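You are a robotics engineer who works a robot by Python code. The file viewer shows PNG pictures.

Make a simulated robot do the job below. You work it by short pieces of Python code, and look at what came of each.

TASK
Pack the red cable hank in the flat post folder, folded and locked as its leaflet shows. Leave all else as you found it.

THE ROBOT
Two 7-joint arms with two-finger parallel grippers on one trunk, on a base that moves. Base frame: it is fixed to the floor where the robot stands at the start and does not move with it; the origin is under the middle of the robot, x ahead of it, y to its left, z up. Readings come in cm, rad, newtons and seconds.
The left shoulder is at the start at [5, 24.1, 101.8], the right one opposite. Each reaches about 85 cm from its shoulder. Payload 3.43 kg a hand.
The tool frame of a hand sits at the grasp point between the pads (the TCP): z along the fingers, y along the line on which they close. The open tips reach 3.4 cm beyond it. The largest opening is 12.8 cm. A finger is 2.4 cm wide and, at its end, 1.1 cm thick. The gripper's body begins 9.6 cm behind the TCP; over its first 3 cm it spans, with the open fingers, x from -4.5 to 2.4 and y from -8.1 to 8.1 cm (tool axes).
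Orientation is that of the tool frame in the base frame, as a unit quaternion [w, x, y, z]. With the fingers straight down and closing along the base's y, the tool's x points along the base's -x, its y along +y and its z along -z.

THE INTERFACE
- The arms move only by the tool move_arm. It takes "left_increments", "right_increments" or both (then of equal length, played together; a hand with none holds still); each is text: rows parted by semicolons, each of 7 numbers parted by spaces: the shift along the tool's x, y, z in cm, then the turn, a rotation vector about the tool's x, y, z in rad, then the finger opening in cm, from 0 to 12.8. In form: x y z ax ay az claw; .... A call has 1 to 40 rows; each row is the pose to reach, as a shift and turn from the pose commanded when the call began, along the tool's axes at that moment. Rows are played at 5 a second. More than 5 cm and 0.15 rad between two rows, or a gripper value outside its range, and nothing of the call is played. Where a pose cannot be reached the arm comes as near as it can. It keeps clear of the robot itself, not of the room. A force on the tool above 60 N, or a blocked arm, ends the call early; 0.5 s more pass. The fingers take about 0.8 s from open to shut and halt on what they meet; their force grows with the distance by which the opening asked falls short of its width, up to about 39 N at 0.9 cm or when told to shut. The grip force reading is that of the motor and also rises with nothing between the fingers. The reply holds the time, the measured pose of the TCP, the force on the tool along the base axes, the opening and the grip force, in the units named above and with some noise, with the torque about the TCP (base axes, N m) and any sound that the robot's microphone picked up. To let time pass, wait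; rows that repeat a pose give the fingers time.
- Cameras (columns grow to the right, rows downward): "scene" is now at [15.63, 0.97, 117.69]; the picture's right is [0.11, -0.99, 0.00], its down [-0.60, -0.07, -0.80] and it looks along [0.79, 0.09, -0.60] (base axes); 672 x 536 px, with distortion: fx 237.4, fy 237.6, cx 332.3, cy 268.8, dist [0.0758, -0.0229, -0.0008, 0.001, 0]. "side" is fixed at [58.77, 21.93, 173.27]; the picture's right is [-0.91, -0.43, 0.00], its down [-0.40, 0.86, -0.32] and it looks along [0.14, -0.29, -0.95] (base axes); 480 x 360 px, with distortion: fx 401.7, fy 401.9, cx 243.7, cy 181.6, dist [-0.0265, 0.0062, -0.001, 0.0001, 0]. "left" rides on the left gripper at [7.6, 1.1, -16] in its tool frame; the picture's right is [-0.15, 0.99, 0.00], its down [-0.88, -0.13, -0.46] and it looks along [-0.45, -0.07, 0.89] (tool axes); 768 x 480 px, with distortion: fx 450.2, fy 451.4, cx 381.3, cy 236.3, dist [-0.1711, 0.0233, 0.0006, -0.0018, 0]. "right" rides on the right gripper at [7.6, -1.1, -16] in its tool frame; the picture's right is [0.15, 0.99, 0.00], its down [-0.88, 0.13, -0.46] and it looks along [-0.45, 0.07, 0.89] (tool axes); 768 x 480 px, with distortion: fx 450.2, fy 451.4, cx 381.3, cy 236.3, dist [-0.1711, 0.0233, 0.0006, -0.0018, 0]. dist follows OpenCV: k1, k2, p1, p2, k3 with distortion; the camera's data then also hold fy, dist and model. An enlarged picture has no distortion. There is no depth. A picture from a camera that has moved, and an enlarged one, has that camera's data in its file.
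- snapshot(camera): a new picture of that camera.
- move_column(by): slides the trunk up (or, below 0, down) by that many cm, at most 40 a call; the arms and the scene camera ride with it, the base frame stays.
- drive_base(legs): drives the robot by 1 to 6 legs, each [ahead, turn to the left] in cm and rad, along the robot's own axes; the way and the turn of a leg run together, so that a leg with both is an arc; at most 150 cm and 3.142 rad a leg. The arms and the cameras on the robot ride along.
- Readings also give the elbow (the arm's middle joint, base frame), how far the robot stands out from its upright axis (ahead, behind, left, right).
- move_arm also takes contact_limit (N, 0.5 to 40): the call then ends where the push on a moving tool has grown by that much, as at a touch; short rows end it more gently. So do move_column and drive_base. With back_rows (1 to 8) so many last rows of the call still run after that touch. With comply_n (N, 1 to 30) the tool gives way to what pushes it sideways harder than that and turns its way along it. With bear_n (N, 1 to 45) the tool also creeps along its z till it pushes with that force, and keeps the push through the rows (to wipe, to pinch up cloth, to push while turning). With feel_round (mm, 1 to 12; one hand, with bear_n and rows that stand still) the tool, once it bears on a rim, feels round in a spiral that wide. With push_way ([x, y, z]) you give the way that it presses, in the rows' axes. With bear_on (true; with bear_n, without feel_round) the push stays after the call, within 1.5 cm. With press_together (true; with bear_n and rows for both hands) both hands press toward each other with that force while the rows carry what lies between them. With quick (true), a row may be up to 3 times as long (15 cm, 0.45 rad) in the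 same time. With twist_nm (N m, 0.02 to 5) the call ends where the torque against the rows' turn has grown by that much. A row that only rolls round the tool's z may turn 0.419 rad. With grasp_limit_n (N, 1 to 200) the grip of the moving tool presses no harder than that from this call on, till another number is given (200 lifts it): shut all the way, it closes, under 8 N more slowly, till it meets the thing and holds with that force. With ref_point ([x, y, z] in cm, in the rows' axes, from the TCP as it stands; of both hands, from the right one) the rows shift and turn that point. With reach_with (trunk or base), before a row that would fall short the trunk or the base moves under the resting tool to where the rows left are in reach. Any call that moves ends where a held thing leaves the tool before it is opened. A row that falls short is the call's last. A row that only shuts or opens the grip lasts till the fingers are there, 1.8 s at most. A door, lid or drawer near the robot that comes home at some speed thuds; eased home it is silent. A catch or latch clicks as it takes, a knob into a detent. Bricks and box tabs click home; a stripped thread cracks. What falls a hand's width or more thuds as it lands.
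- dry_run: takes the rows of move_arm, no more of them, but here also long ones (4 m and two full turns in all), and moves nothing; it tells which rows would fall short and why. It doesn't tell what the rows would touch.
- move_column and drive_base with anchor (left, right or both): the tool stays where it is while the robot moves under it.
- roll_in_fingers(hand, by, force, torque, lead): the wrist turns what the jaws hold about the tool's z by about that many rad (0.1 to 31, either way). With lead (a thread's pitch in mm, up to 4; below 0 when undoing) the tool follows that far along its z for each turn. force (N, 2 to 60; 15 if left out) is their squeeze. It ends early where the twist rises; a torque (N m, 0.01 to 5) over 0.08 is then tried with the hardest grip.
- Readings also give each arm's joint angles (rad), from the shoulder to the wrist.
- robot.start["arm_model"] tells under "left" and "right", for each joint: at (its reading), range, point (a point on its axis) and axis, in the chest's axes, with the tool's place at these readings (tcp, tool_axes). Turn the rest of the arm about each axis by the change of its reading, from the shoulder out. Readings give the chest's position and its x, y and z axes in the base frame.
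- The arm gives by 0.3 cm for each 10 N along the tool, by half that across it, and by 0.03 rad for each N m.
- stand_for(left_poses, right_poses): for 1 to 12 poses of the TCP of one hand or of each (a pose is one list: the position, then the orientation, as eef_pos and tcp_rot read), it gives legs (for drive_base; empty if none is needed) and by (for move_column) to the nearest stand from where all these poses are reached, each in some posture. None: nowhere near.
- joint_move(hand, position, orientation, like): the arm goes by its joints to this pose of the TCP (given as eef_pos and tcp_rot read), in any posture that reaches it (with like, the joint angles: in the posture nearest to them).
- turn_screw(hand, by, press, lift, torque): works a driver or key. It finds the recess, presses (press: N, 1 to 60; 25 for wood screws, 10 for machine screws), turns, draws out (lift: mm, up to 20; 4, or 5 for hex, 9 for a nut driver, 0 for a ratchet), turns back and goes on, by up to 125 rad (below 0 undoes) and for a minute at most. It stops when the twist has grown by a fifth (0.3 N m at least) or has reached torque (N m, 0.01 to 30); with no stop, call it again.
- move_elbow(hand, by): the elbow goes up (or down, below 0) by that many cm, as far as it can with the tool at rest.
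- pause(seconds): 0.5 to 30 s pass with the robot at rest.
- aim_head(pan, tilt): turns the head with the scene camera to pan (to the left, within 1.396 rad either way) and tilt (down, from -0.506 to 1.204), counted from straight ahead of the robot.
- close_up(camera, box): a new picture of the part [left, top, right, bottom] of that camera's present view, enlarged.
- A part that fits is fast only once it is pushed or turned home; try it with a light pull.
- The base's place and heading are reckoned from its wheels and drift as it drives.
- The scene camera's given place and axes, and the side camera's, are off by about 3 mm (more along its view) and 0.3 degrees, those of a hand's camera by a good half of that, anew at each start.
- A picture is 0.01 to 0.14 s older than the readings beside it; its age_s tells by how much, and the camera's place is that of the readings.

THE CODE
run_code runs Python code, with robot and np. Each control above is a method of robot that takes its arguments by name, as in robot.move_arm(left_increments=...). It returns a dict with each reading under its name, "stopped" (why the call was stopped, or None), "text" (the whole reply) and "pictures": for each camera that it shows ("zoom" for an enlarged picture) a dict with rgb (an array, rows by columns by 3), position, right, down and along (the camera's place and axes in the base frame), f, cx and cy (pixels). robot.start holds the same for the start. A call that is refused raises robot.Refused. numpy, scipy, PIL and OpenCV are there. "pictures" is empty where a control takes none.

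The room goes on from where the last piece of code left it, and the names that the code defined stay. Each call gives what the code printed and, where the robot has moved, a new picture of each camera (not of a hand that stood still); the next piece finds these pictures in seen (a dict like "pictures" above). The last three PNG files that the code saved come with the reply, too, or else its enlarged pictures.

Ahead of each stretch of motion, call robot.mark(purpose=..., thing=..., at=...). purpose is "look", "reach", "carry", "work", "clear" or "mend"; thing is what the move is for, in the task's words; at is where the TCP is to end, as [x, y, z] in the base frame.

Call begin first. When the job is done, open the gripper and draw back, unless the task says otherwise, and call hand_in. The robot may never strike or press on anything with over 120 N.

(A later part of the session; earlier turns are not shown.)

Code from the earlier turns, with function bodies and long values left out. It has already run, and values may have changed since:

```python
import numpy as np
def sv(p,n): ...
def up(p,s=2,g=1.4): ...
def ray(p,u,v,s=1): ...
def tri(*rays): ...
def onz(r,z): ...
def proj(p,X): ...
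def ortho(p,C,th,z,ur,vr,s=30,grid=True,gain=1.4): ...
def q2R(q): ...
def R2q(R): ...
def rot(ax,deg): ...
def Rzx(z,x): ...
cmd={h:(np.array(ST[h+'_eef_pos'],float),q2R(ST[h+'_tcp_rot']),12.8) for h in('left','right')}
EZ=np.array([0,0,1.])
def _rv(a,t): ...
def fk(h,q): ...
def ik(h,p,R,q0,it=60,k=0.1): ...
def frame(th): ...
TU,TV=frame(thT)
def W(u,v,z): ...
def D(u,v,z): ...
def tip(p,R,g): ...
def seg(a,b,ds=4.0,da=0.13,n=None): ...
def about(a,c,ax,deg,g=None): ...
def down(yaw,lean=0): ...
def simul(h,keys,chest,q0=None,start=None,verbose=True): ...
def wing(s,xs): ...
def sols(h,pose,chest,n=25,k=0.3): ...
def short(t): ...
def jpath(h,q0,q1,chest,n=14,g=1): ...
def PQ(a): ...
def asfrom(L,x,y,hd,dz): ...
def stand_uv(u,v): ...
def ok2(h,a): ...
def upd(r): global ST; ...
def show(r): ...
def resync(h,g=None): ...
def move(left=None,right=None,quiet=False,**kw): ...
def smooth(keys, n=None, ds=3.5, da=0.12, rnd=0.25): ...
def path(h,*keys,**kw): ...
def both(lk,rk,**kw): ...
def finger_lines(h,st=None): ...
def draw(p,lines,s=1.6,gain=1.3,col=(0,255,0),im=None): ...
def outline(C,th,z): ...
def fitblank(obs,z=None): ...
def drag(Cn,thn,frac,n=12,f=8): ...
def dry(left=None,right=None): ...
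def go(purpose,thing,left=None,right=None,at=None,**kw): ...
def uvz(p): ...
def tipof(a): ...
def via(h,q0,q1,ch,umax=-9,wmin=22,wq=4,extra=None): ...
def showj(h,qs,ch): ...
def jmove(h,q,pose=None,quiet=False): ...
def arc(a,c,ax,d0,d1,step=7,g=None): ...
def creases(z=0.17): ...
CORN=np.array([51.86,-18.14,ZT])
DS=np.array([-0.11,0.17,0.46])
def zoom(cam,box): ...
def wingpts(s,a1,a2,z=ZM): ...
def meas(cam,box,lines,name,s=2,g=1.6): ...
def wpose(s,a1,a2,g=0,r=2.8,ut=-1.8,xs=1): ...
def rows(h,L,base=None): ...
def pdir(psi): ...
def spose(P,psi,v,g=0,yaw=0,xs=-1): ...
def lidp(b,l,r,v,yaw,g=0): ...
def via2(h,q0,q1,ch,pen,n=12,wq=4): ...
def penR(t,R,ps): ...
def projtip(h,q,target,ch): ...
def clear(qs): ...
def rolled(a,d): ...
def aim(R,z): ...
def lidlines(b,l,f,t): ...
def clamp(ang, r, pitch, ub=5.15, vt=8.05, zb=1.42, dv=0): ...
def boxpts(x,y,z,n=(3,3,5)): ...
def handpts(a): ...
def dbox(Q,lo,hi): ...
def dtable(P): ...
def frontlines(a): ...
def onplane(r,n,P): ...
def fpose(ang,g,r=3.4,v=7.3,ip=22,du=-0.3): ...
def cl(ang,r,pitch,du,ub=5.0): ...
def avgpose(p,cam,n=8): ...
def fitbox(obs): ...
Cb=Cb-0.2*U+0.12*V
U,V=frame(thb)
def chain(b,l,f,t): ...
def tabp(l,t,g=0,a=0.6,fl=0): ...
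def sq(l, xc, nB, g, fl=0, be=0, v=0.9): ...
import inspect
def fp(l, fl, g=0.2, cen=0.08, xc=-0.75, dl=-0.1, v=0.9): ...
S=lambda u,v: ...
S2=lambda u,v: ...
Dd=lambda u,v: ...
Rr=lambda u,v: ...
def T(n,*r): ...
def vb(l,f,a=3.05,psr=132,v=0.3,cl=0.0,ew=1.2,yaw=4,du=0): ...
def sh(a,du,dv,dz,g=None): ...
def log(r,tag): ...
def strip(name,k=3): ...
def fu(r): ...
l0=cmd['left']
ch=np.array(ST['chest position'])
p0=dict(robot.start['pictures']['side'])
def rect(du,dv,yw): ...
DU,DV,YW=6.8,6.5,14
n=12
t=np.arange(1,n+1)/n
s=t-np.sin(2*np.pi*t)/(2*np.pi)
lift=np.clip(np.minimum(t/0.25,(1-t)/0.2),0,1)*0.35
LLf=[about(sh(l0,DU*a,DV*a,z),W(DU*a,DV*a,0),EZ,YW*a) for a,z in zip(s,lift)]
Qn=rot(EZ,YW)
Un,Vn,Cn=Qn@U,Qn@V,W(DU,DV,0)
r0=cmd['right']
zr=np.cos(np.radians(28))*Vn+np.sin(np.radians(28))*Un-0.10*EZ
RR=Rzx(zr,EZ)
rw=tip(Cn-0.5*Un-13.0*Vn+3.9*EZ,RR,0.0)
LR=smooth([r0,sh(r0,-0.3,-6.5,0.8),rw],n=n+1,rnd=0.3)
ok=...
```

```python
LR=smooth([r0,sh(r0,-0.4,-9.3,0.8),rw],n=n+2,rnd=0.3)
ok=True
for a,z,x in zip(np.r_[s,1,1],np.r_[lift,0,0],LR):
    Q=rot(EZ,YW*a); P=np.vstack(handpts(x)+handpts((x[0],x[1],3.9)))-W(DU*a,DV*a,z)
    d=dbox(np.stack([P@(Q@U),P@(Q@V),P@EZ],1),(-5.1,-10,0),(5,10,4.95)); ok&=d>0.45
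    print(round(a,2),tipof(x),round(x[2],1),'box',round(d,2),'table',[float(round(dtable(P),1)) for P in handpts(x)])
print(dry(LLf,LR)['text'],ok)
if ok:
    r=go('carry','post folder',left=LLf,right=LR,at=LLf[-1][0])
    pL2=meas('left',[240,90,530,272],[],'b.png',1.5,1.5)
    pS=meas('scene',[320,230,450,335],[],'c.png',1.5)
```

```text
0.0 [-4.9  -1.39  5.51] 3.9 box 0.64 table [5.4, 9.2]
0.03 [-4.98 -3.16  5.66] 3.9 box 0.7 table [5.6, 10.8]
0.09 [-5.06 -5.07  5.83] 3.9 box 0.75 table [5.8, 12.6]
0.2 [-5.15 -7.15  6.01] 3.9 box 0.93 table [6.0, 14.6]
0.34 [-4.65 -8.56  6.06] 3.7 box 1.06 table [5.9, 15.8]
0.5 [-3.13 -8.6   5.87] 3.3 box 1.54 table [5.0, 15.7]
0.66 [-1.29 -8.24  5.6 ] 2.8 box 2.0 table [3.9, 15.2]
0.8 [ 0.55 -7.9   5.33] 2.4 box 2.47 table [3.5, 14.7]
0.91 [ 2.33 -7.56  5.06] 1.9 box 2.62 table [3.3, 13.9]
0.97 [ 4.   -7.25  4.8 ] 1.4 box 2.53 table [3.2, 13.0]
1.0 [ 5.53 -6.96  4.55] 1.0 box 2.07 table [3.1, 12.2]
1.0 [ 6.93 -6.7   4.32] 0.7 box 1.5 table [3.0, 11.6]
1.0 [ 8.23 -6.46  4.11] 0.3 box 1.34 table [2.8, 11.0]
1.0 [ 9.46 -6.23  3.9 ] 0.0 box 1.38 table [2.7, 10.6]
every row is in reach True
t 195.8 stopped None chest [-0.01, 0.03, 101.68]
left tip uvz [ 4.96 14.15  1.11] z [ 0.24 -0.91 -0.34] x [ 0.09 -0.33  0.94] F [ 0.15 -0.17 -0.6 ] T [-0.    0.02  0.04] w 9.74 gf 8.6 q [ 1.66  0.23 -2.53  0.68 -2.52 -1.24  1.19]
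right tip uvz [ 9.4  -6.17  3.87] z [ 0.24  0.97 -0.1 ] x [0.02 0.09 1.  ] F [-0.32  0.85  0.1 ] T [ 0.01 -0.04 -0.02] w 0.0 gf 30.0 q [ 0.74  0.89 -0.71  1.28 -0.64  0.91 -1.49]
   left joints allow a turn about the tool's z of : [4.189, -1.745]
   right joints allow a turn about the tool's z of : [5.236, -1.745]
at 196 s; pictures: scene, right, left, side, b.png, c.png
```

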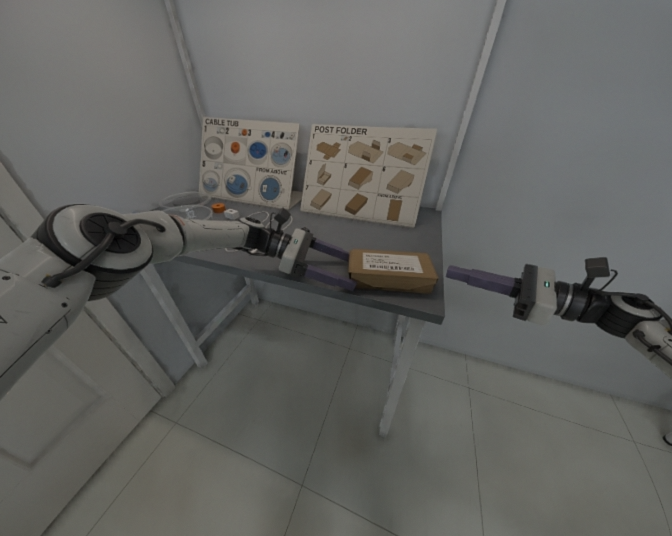

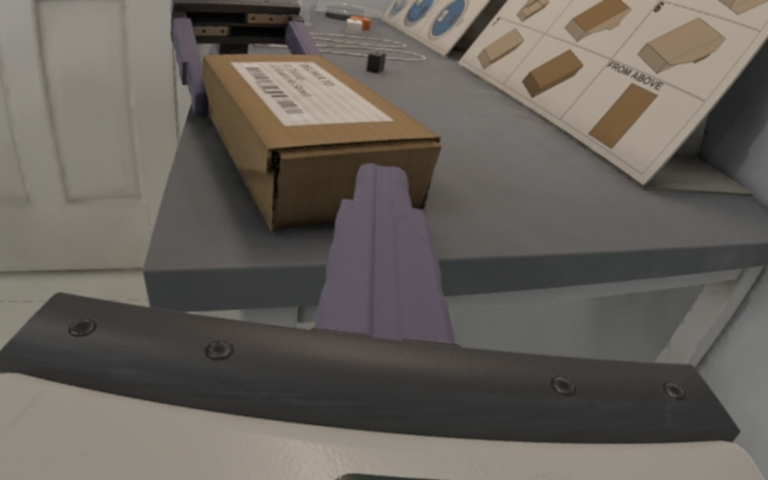

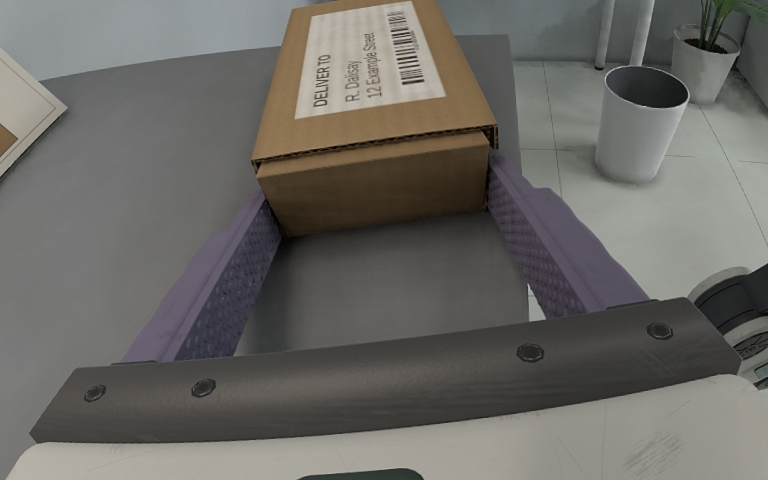

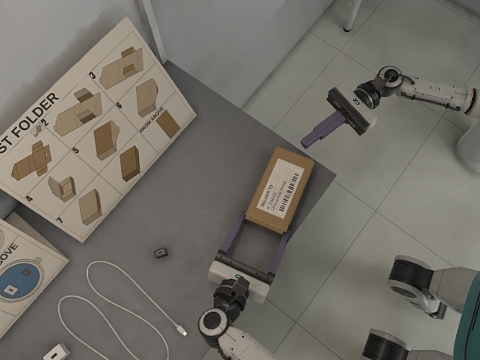

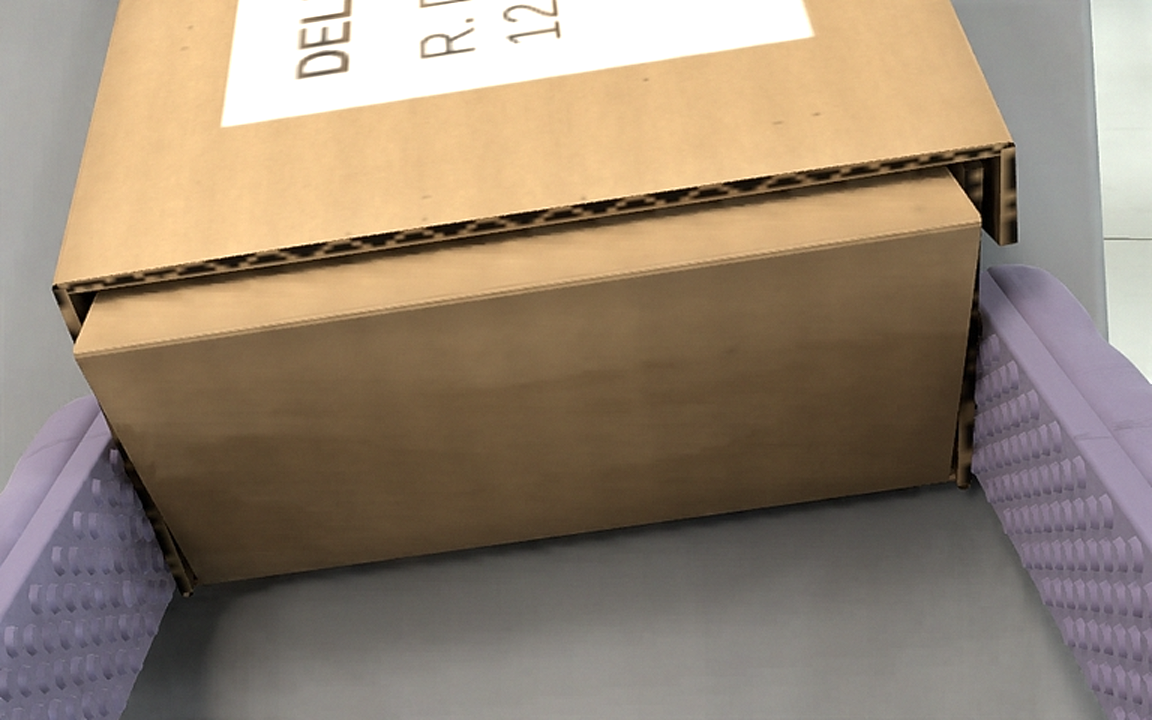

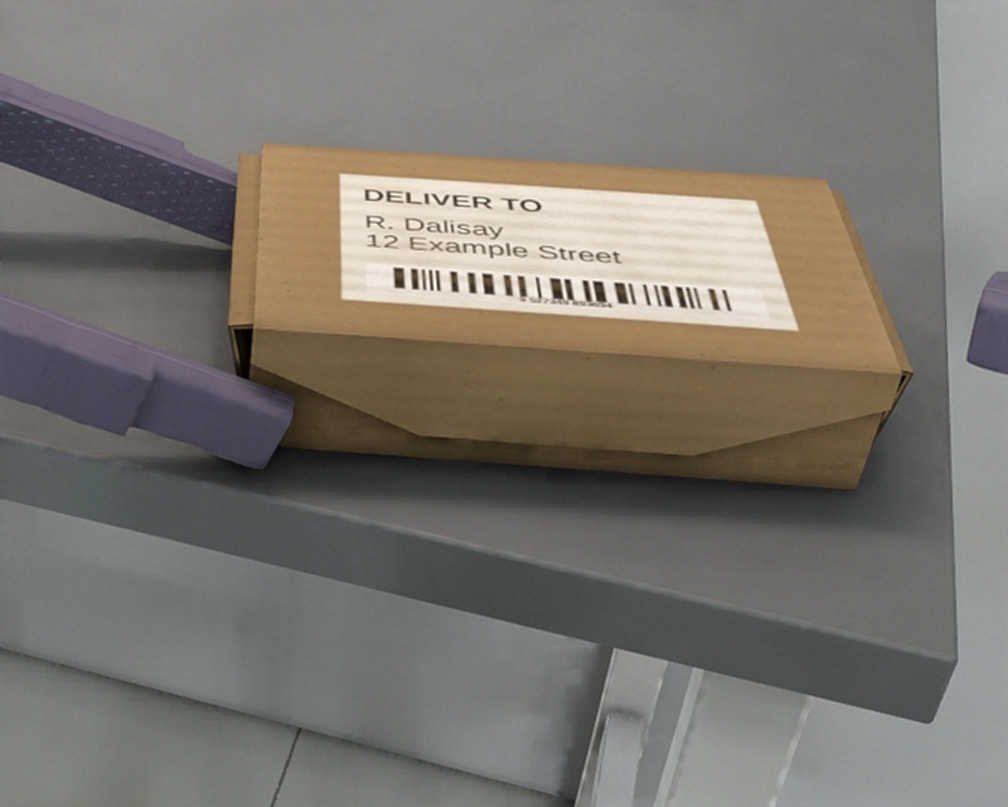

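```python
l1=cmd['left']
L=[(l1[0],l1[1],g) for g in (9.6,9.95,10.3,10.9)]
r=go('clear','post folder',left=L)
pL2=meas('left',[240,90,530,272],[],'b.png',1.5,1.3)
pS=meas('scene',[320,230,450,335],[],'c.png',1.5)
pR=meas('right',[180,45,470,235],[],'a.png',1.5)
```

```text
t 196.7 stopped None chest [-0.01, 0.03, 101.68]
left tip uvz [ 4.95 14.15  1.12] z [ 0.24 -0.91 -0.35] x [ 0.09 -0.33  0.94] F [-0.58  0.27 -0.7 ] T [-0.    0.02  0.02] w 10.94 gf 0.1 q [ 1.66  0.23 -2.53  0.68 -2.52 -1.24  1.19]
right tip uvz [ 9.39 -6.2   3.88] z [ 0.24  0.96 -0.1 ] x [0.02 0.09 1.  ] F [-0.12  0.48  0.5 ] T [0.02 0.   0.01] w 0.0 gf 30.6 q [ 0.74  0.89 -0.71  1.28 -0.64  0.91 -1.49]
   left_mean force : [-0.12, -0.01, -0.42]
   right_mean force : [-0.02, 0.02, 0.05]
   left joints allow a turn about the tool's z of : [4.189, -1.745]
at 197 s; pictures: scene, left, side, b.png, c.png, a.png
```

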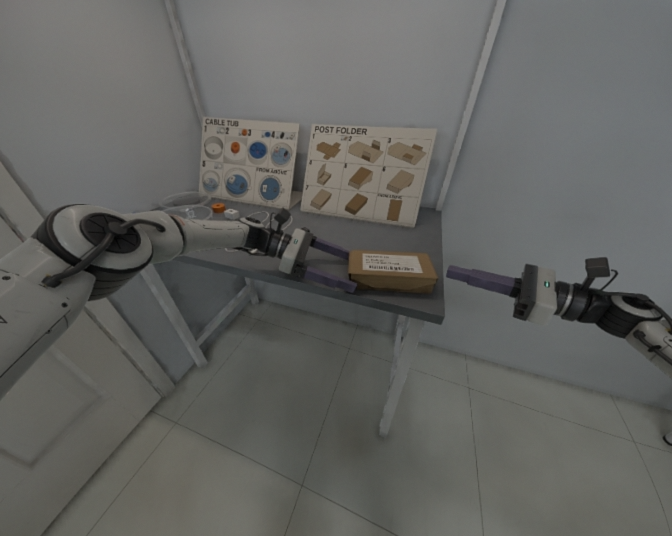

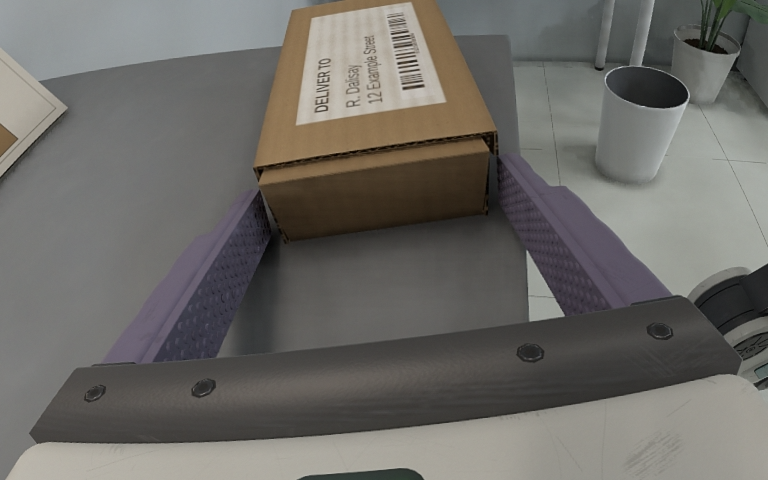

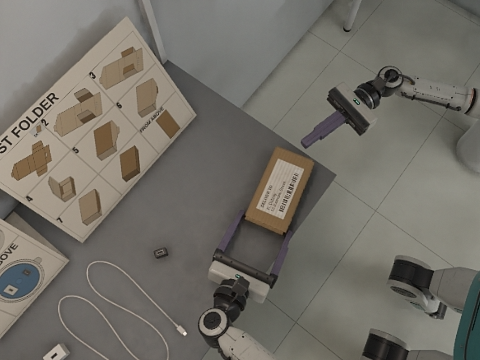

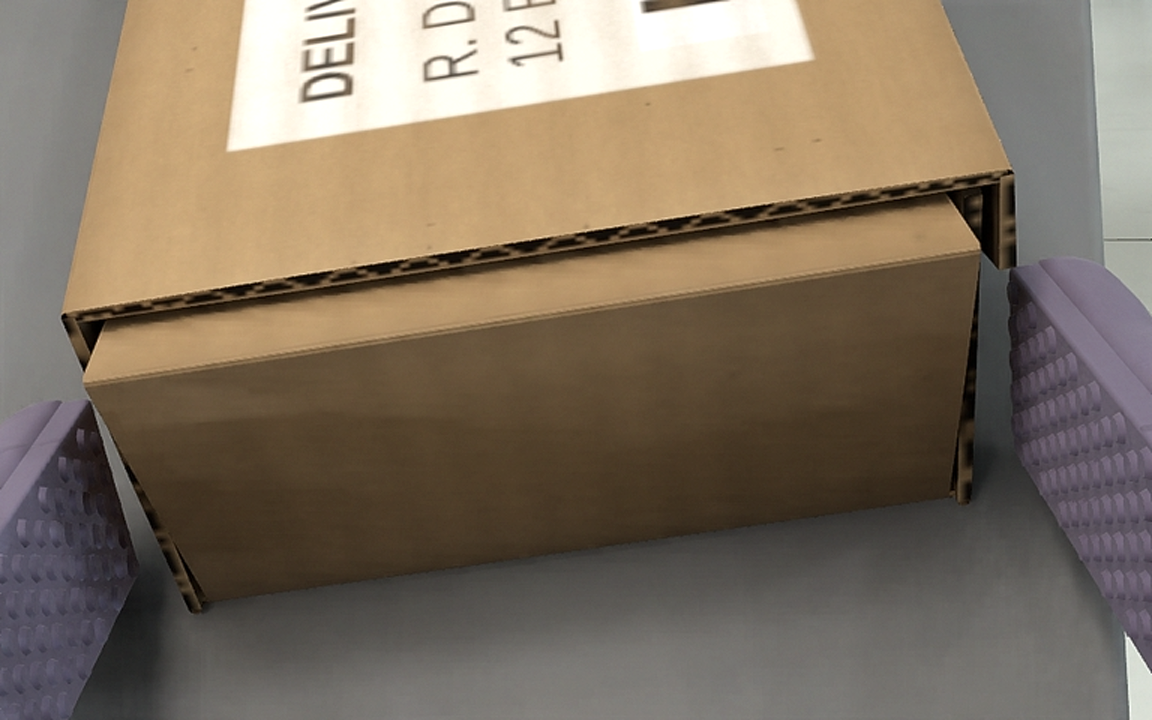

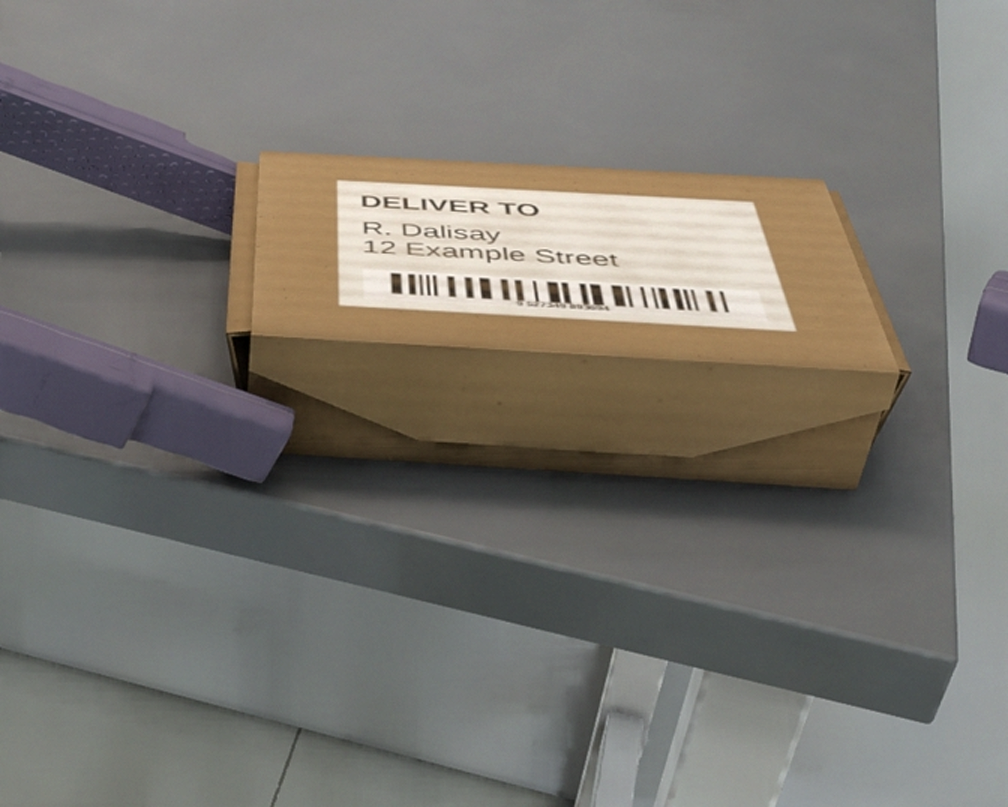

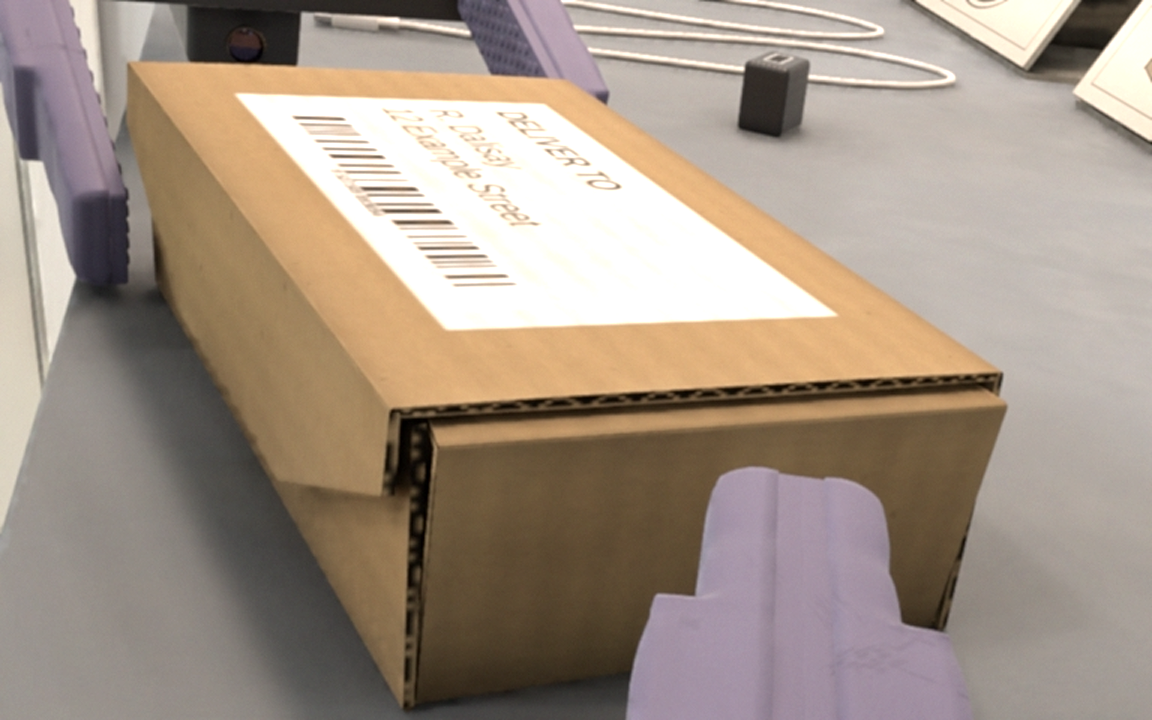

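```python
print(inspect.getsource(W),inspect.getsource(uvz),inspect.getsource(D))
OLD=(Cb.copy(),U.copy(),V.copy())
pD=meas('side',[225,135,335,245],[],'a.png',2.6,1.3)
pLa=meas('left',[465,122,515,162],[],'b.png',1.6,2.2)
pLb=meas('left',[245,152,295,192],[],'c.png',1.6,2.2)
```

```text
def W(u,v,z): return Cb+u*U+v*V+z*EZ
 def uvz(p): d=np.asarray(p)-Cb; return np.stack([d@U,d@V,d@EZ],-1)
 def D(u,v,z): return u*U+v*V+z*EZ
at 197 s; pictures: a.png, b.png, c.png
```

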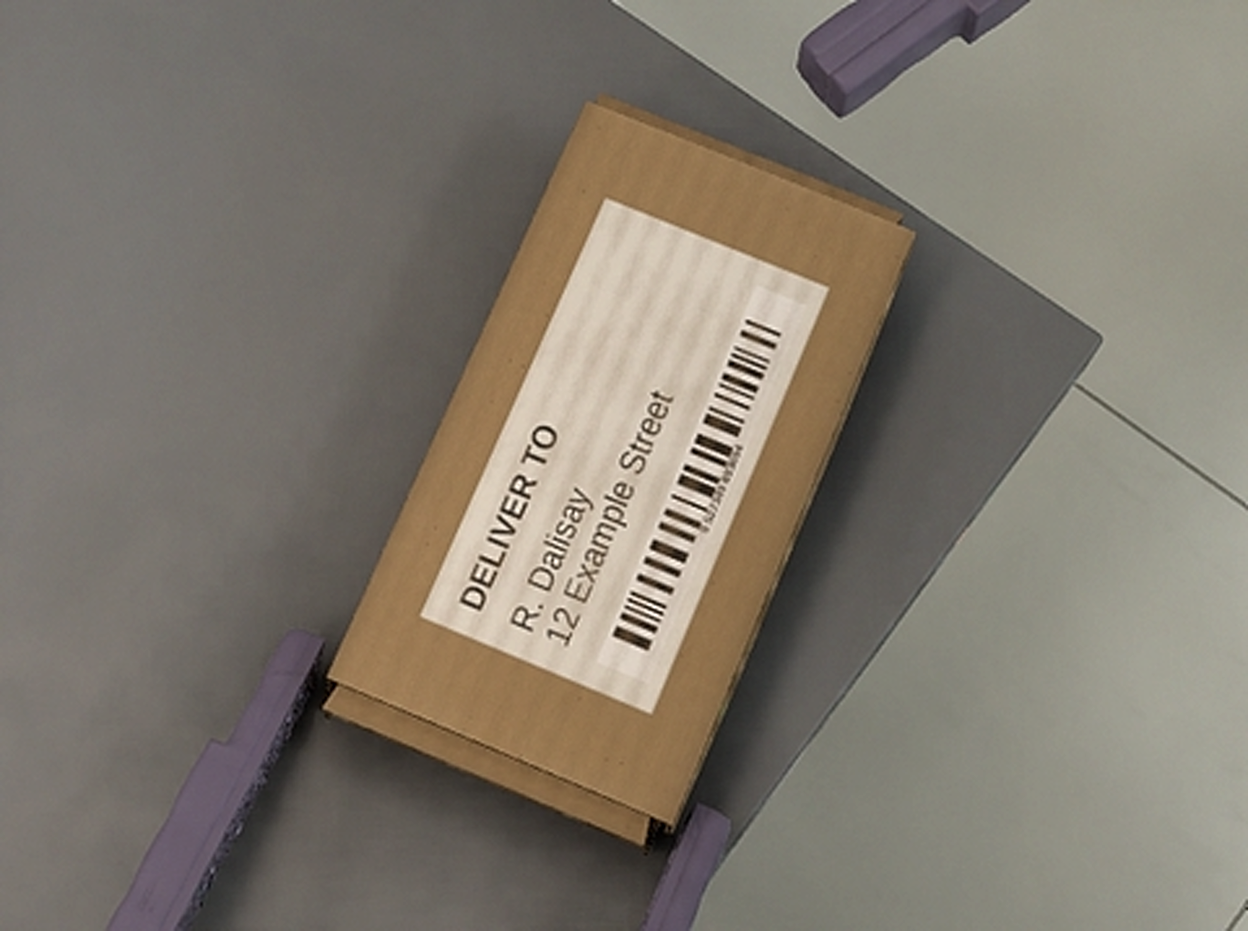

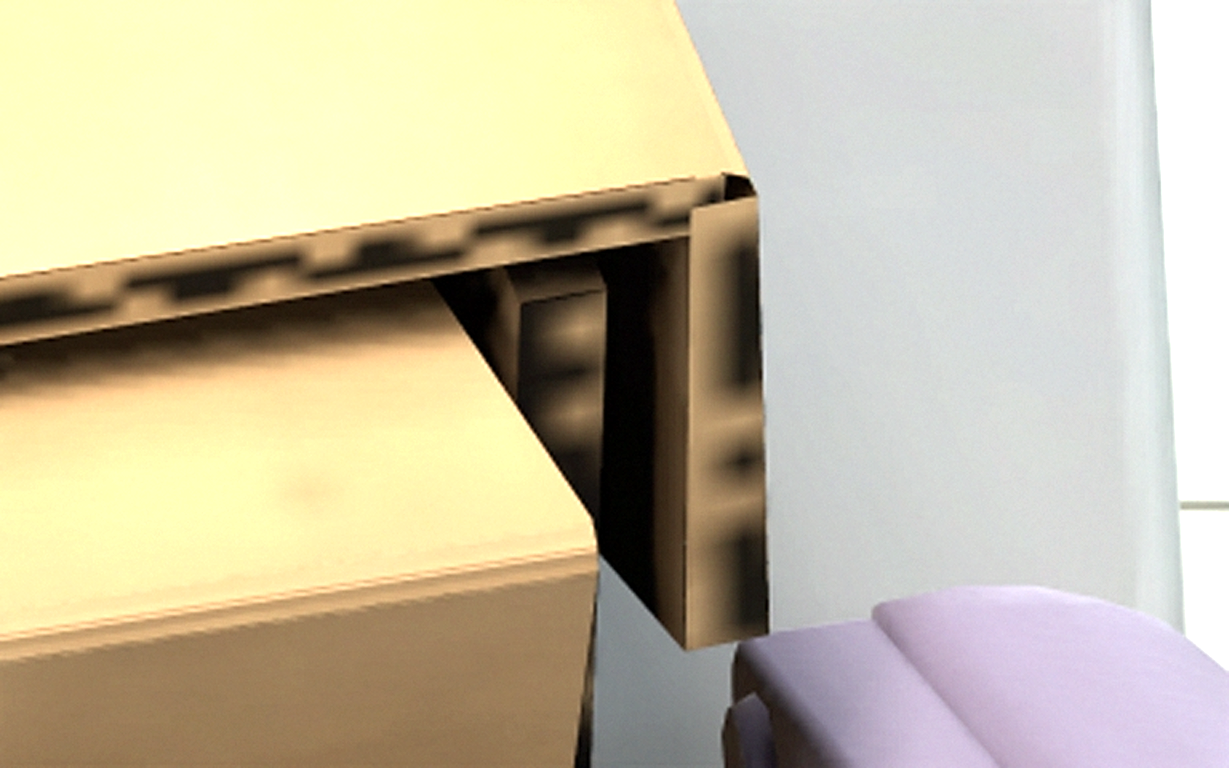

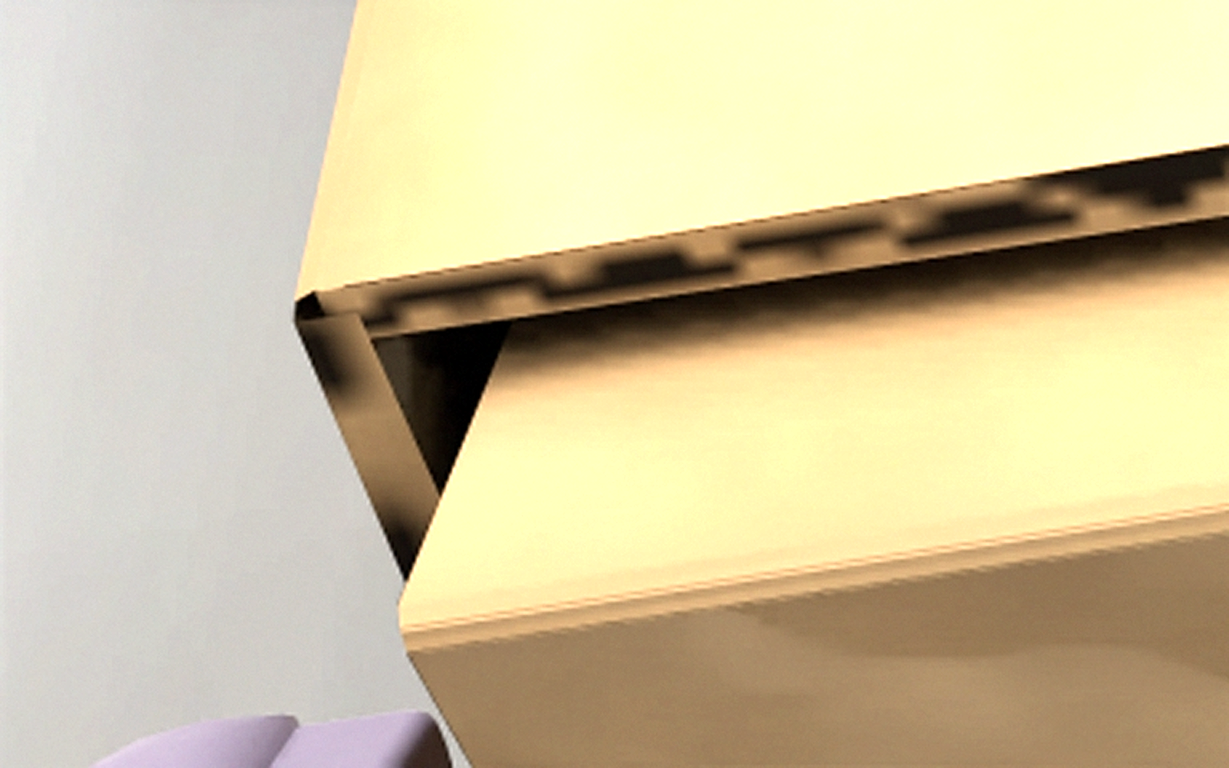

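```python
S=lambda u,v:ray(pS,u,v,1.5); Dd=lambda u,v:ray(pD,u,v,2.6); Rr=lambda u,v:ray(pR,u,v,1.5); L2r=lambda u,v:ray(pL2,u,v,1.5)
La=lambda u,v:ray(pLa,u,v,1.6); Lb=lambda u,v:ray(pLb,u,v,1.6)
cs=[tri(S(261,153),Dd(328,677))[0],tri(S(826,181),Dd(587,102))[0],tri(S(897,372),Dd(915,232))[0],tri(S(251,335),Dd(672,824))[0]]
Cb=np.mean(cs,0); Cb[2]=80.0; vv=(cs[0]+cs[3]-cs[1]-cs[2]); vv[2]=0; V=vv/np.linalg.norm(vv); U=np.cross(V,EZ); Cb=Cb+0.1*U
thb=np.arctan2(U[1],U[0]); M3=np.stack([U,V,EZ]); print(Cb,np.degrees(thb)); print(uvz(np.array(cs)))
for n,a,b in [('Lwall back',(238,162),(322,708)),('Lwall front',(226,332),(646,846)),('Rwall back',(845,195),(601,96)),('Rwall front',(909,371),(902,215))]:
    T(n,S(*a),Dd(*b)); print('    on z',onplane(S(*a),EZ,W(0,0,uvz(cs[0])[2]-0.25)))
# left camera, scale from the lid's top
vL=9.2
for n,rr in [('lid front top',La(725,174)),('lid back top',Lb(318,290)),('front in top',La(522,303)),('front out top',La(606,289)),('back in top',Lb(360,315)),('back out top',Lb(296,321)),('front bottom in',L2r(957,499)),('front bottom out',L2r(971,499)),('back bottom in',L2r(203,607)),('back bottom out',L2r(191,609)),('wall bottom F',L2r(950,498)),('wall bottom B',L2r(207,602))]:
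    print(n,onplane(rr,V,W(0,vL,0)))
for vv in (9.75,9.85,9.95):
    print(vv,onplane(La(598,562),V,W(0,vv,0)),onplane(Lb(408,652),V,W(0,vv,0)))
print('right cam')
for n,rr in [('lid front top',Rr(392,410)),('lid back top',Rr(999,373)),('front out top',Rr(414,424)),('front in top',Rr(427,424)),('front bottom out',Rr(403,704)),('front bottom in',Rr(413,704)),('wall bottom F',Rr(417,702))]:
    print(n,onplane(rr,V,W(0,-9.2,0)))
for vv in (-9.7,-9.8):
    print(vv,onplane(Rr(437,448),V,W(0,vv,0)),onplane(Rr(1005,406),V,W(0,vv,0)))
```

```text
[63.22 -7.52 80.  ] 1.4495294878842577
[[ 4.88  9.21  4.82]
 [ 4.88 -9.29  4.74]
 [-5.08 -9.18  4.77]
 [-5.08  9.26  4.86]]
Lwall back [4.72 9.97 4.52] 0.04
    on z [4.66 9.94 4.57]
Lwall front [-4.67 10.01  4.6 ] 0.01
    on z [-4.64 10.02  4.57]
Rwall back [ 4.61 -9.85  4.37] 0.16
    on z [ 4.4  -9.93  4.57]
Rwall front [-4.57 -9.71  4.42] 0.02
    on z [-4.75 -9.64  4.57]
lid front top [-4.97  9.2   4.61]
lid back top [4.8 9.2 4.6]
front in top [-4.55  9.2   4.35]
front out top [-4.73  9.2   4.36]
back in top [4.74 9.2  4.52]
back out top [4.88 9.2  4.53]
front bottom in [-4.61  9.2  -0.02]
front bottom out [-4.78  9.2  -0.06]
back bottom in [ 4.71  9.2  -0.06]
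back bottom out [ 4.86  9.2  -0.07]
wall bottom F [-4.52  9.2   0.01]
wall bottom B [4.64 9.2  0.02]
9.75 [-4.6   9.75  4.06] [4.73 9.75 4.03]
9.85 [-4.57  9.85  4.14] [4.69 9.85 4.11]
9.95 [-4.55  9.95  4.22] [4.65 9.95 4.18]
right cam
lid front top [-5.08 -9.2   4.9 ]
lid back top [ 4.72 -9.2   4.9 ]
front out top [-4.79 -9.2   4.68]
front in top [-4.61 -9.2   4.67]
front bottom out [-4.87 -9.2   0.29]
front bottom in [-4.72 -9.2   0.27]
wall bottom F [-4.66 -9.2   0.29]
-9.7 [-4.64 -9.7   4.55] [ 4.58 -9.7   4.56]
-9.8 [-4.67 -9.8   4.6 ] [ 4.5 -9.8  4.6]
at 197 s; pictures: none, as the robot has not moved
```

```python
l1=cmd['left']; r1=cmd['right']; print(tipof(l1),tipof(r1),M3@l1[1][:,2],M3@r1[1][:,2])
RL=Rzx(D(0,-0.94,-0.34),EZ)
ka=tip(W(tipof(l1)[0],10.2,2.0),l1[1],10.9); kb=tip(W(0,11.3,2.6),RL,10.2); kc=tip(W(0,11.3,2.85),RL,7.0); kd=tip(W(0,10.9,2.85),RL,5.0)
LLf=[sh(l1,0,0.9,0.2),ka,kb,kc,kd]
ra=tip(W(0.6,-10.9,2.75),r1[1],0.0)
LR=smooth([r1,ra],n=5)
print([float(round(dtable(P),1)) for P in handpts(tip(W(0.6,-9.4,2.75),r1[1],0.0))])
r=go('reach','side walls of the post folder',left=LLf,right=LR,quiet=True)
le=tip(W(0,9.45,2.85),RL,5.0); re=tip(W(0.6,-9.6,2.75),r1[1],0.0)
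r=go('work','side walls of the post folder',left=seg(kd,le,n=6),right=seg(ra,re,n=6),contact_limit=3.5)
pD=meas('side',[225,135,335,245],[],'a.png',2.6,1.3)
pS=meas('scene',[320,230,450,335],[],'c.png',1.5)
```

```text
[-0.01  8.24  1.3 ] [ -1.01 -12.68   3.9 ] [-0.01 -0.94 -0.34] [ 0.49  0.87 -0.1 ]
[1.5, 6.9]
t 200.7 stopped None chest [0.09, -0.05, 101.64]
left tip uvz [0.03 9.55 2.84] z [ 0.   -0.94 -0.34] x [ 0.   -0.34  0.94] F [-0.11 -0.4   0.  ] T [-0.01  0.01  0.  ] w 5.86 gf 0.1 q [ 1.69  0.29 -2.48  0.74 -2.59 -1.22  1.21]
right tip uvz [ 0.73 -9.63  2.72] z [ 0.49  0.86 -0.1 ] x [0.05 0.09 1.  ] F [ 0.1  0.1 -0.2] T [ 0.01 -0.    0.  ] w 0.0 gf 29.9 q [ 0.77  0.8  -0.74  1.24 -0.68  0.87 -1.49]
   left joints allow a turn about the tool's z of : [4.189, -1.745]
   right joints allow a turn about the tool's z of : [5.236, -1.745]
at 201 s; pictures: scene, right, left, side, a.png, c.png
```

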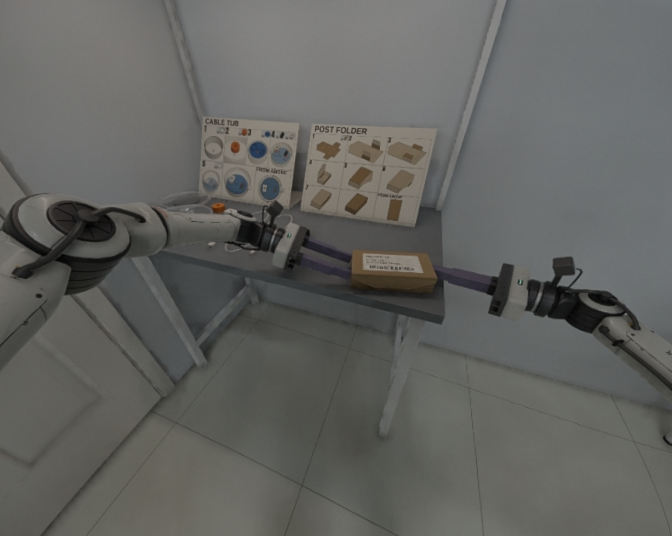

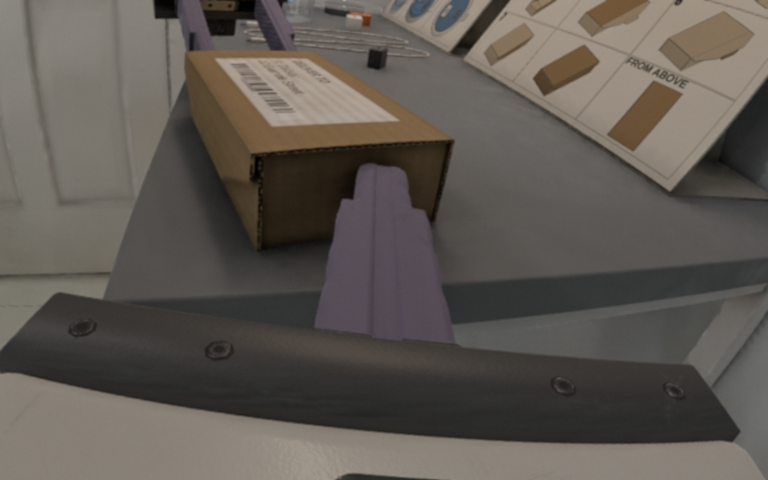

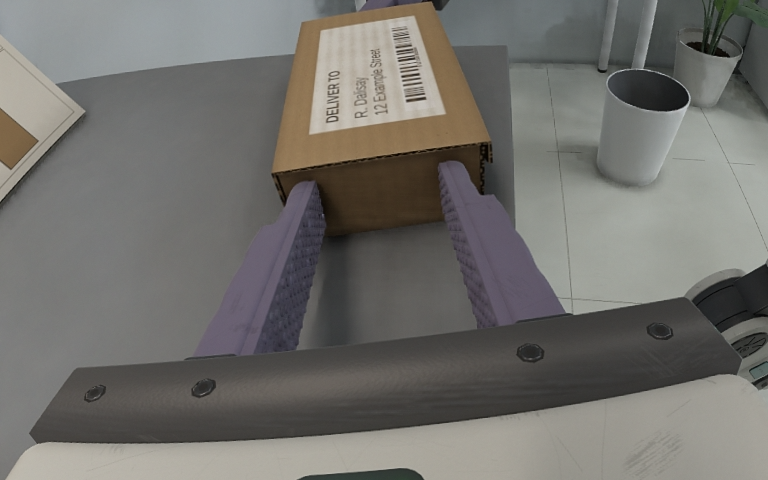

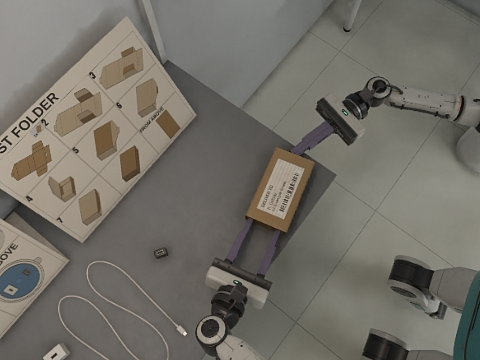

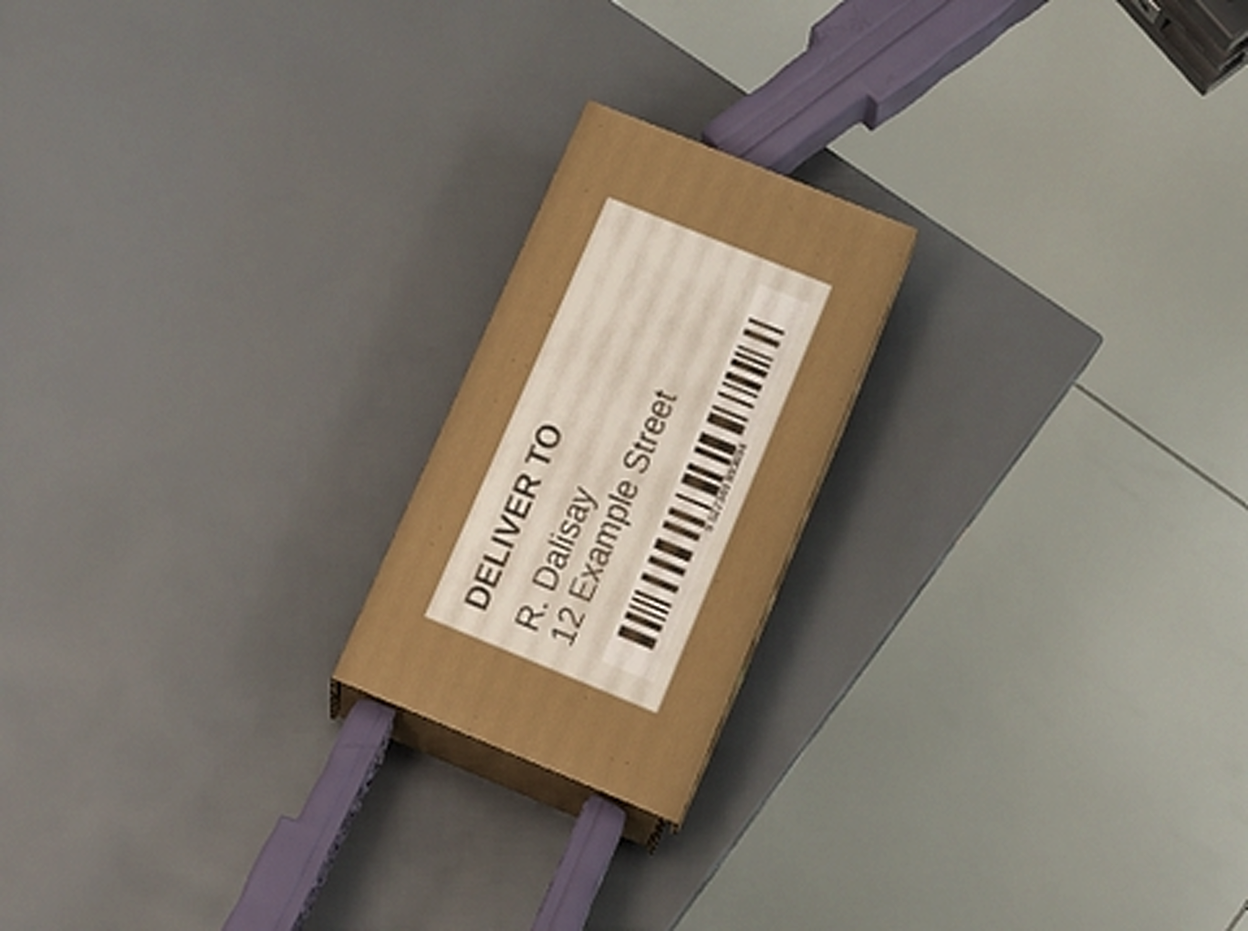

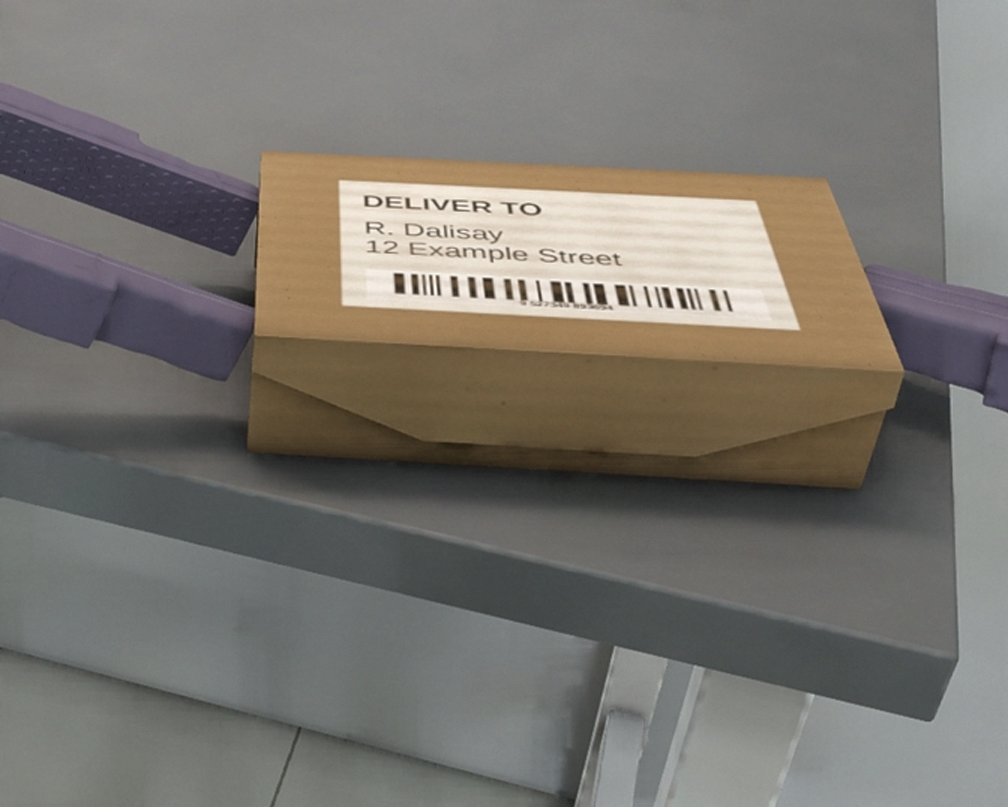

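```python
l2=cmd['left']; r2=cmd['right']
LLf=path('left',sh(l2,-0.3,4.0,1.2,6.5),n=4)
LR=path('right',sh(r2,-2.0,-4.0,0.8,4.0),n=4)
r=go('clear','post folder',left=LLf,right=LR)
pL2=meas('left',[250,50,520,220],[],'b.png',1.5,1.4)
pR=meas('right',[220,40,510,220],[],'a.png',1.5,1.7)
pD=meas('side',[225,135,335,245],[],'c.png',2.2,1.3)
```

```text
t 202.4 stopped None chest [0.09, -0.05, 101.64]
left tip uvz [-0.36 13.5   4.17] z [ 0.   -0.94 -0.34] x [ 0.   -0.34  0.94] F [-0.01 -0.4  -0.4 ] T [-0.02 -0.03  0.02] w 6.52 gf 0.0 q [ 1.73  0.37 -2.5   0.77 -2.61 -1.28  1.21]
right tip uvz [ -1.32 -13.46   3.57] z [ 0.49  0.87 -0.1 ] x [0.05 0.09 1.  ] F [ 0.4   0.19 -0.6 ] T [ 0.02 -0.03  0.03] w 4.03 gf 0.0 q [ 0.72  0.9  -0.69  1.27 -0.63  0.93 -1.5 ]
   left joints allow a turn about the tool's z of : [4.189, -1.745]
   right joints allow a turn about the tool's z of : [5.061, -1.745]
at 202 s; pictures: scene, right, left, side, b.png, a.png, c.png
```

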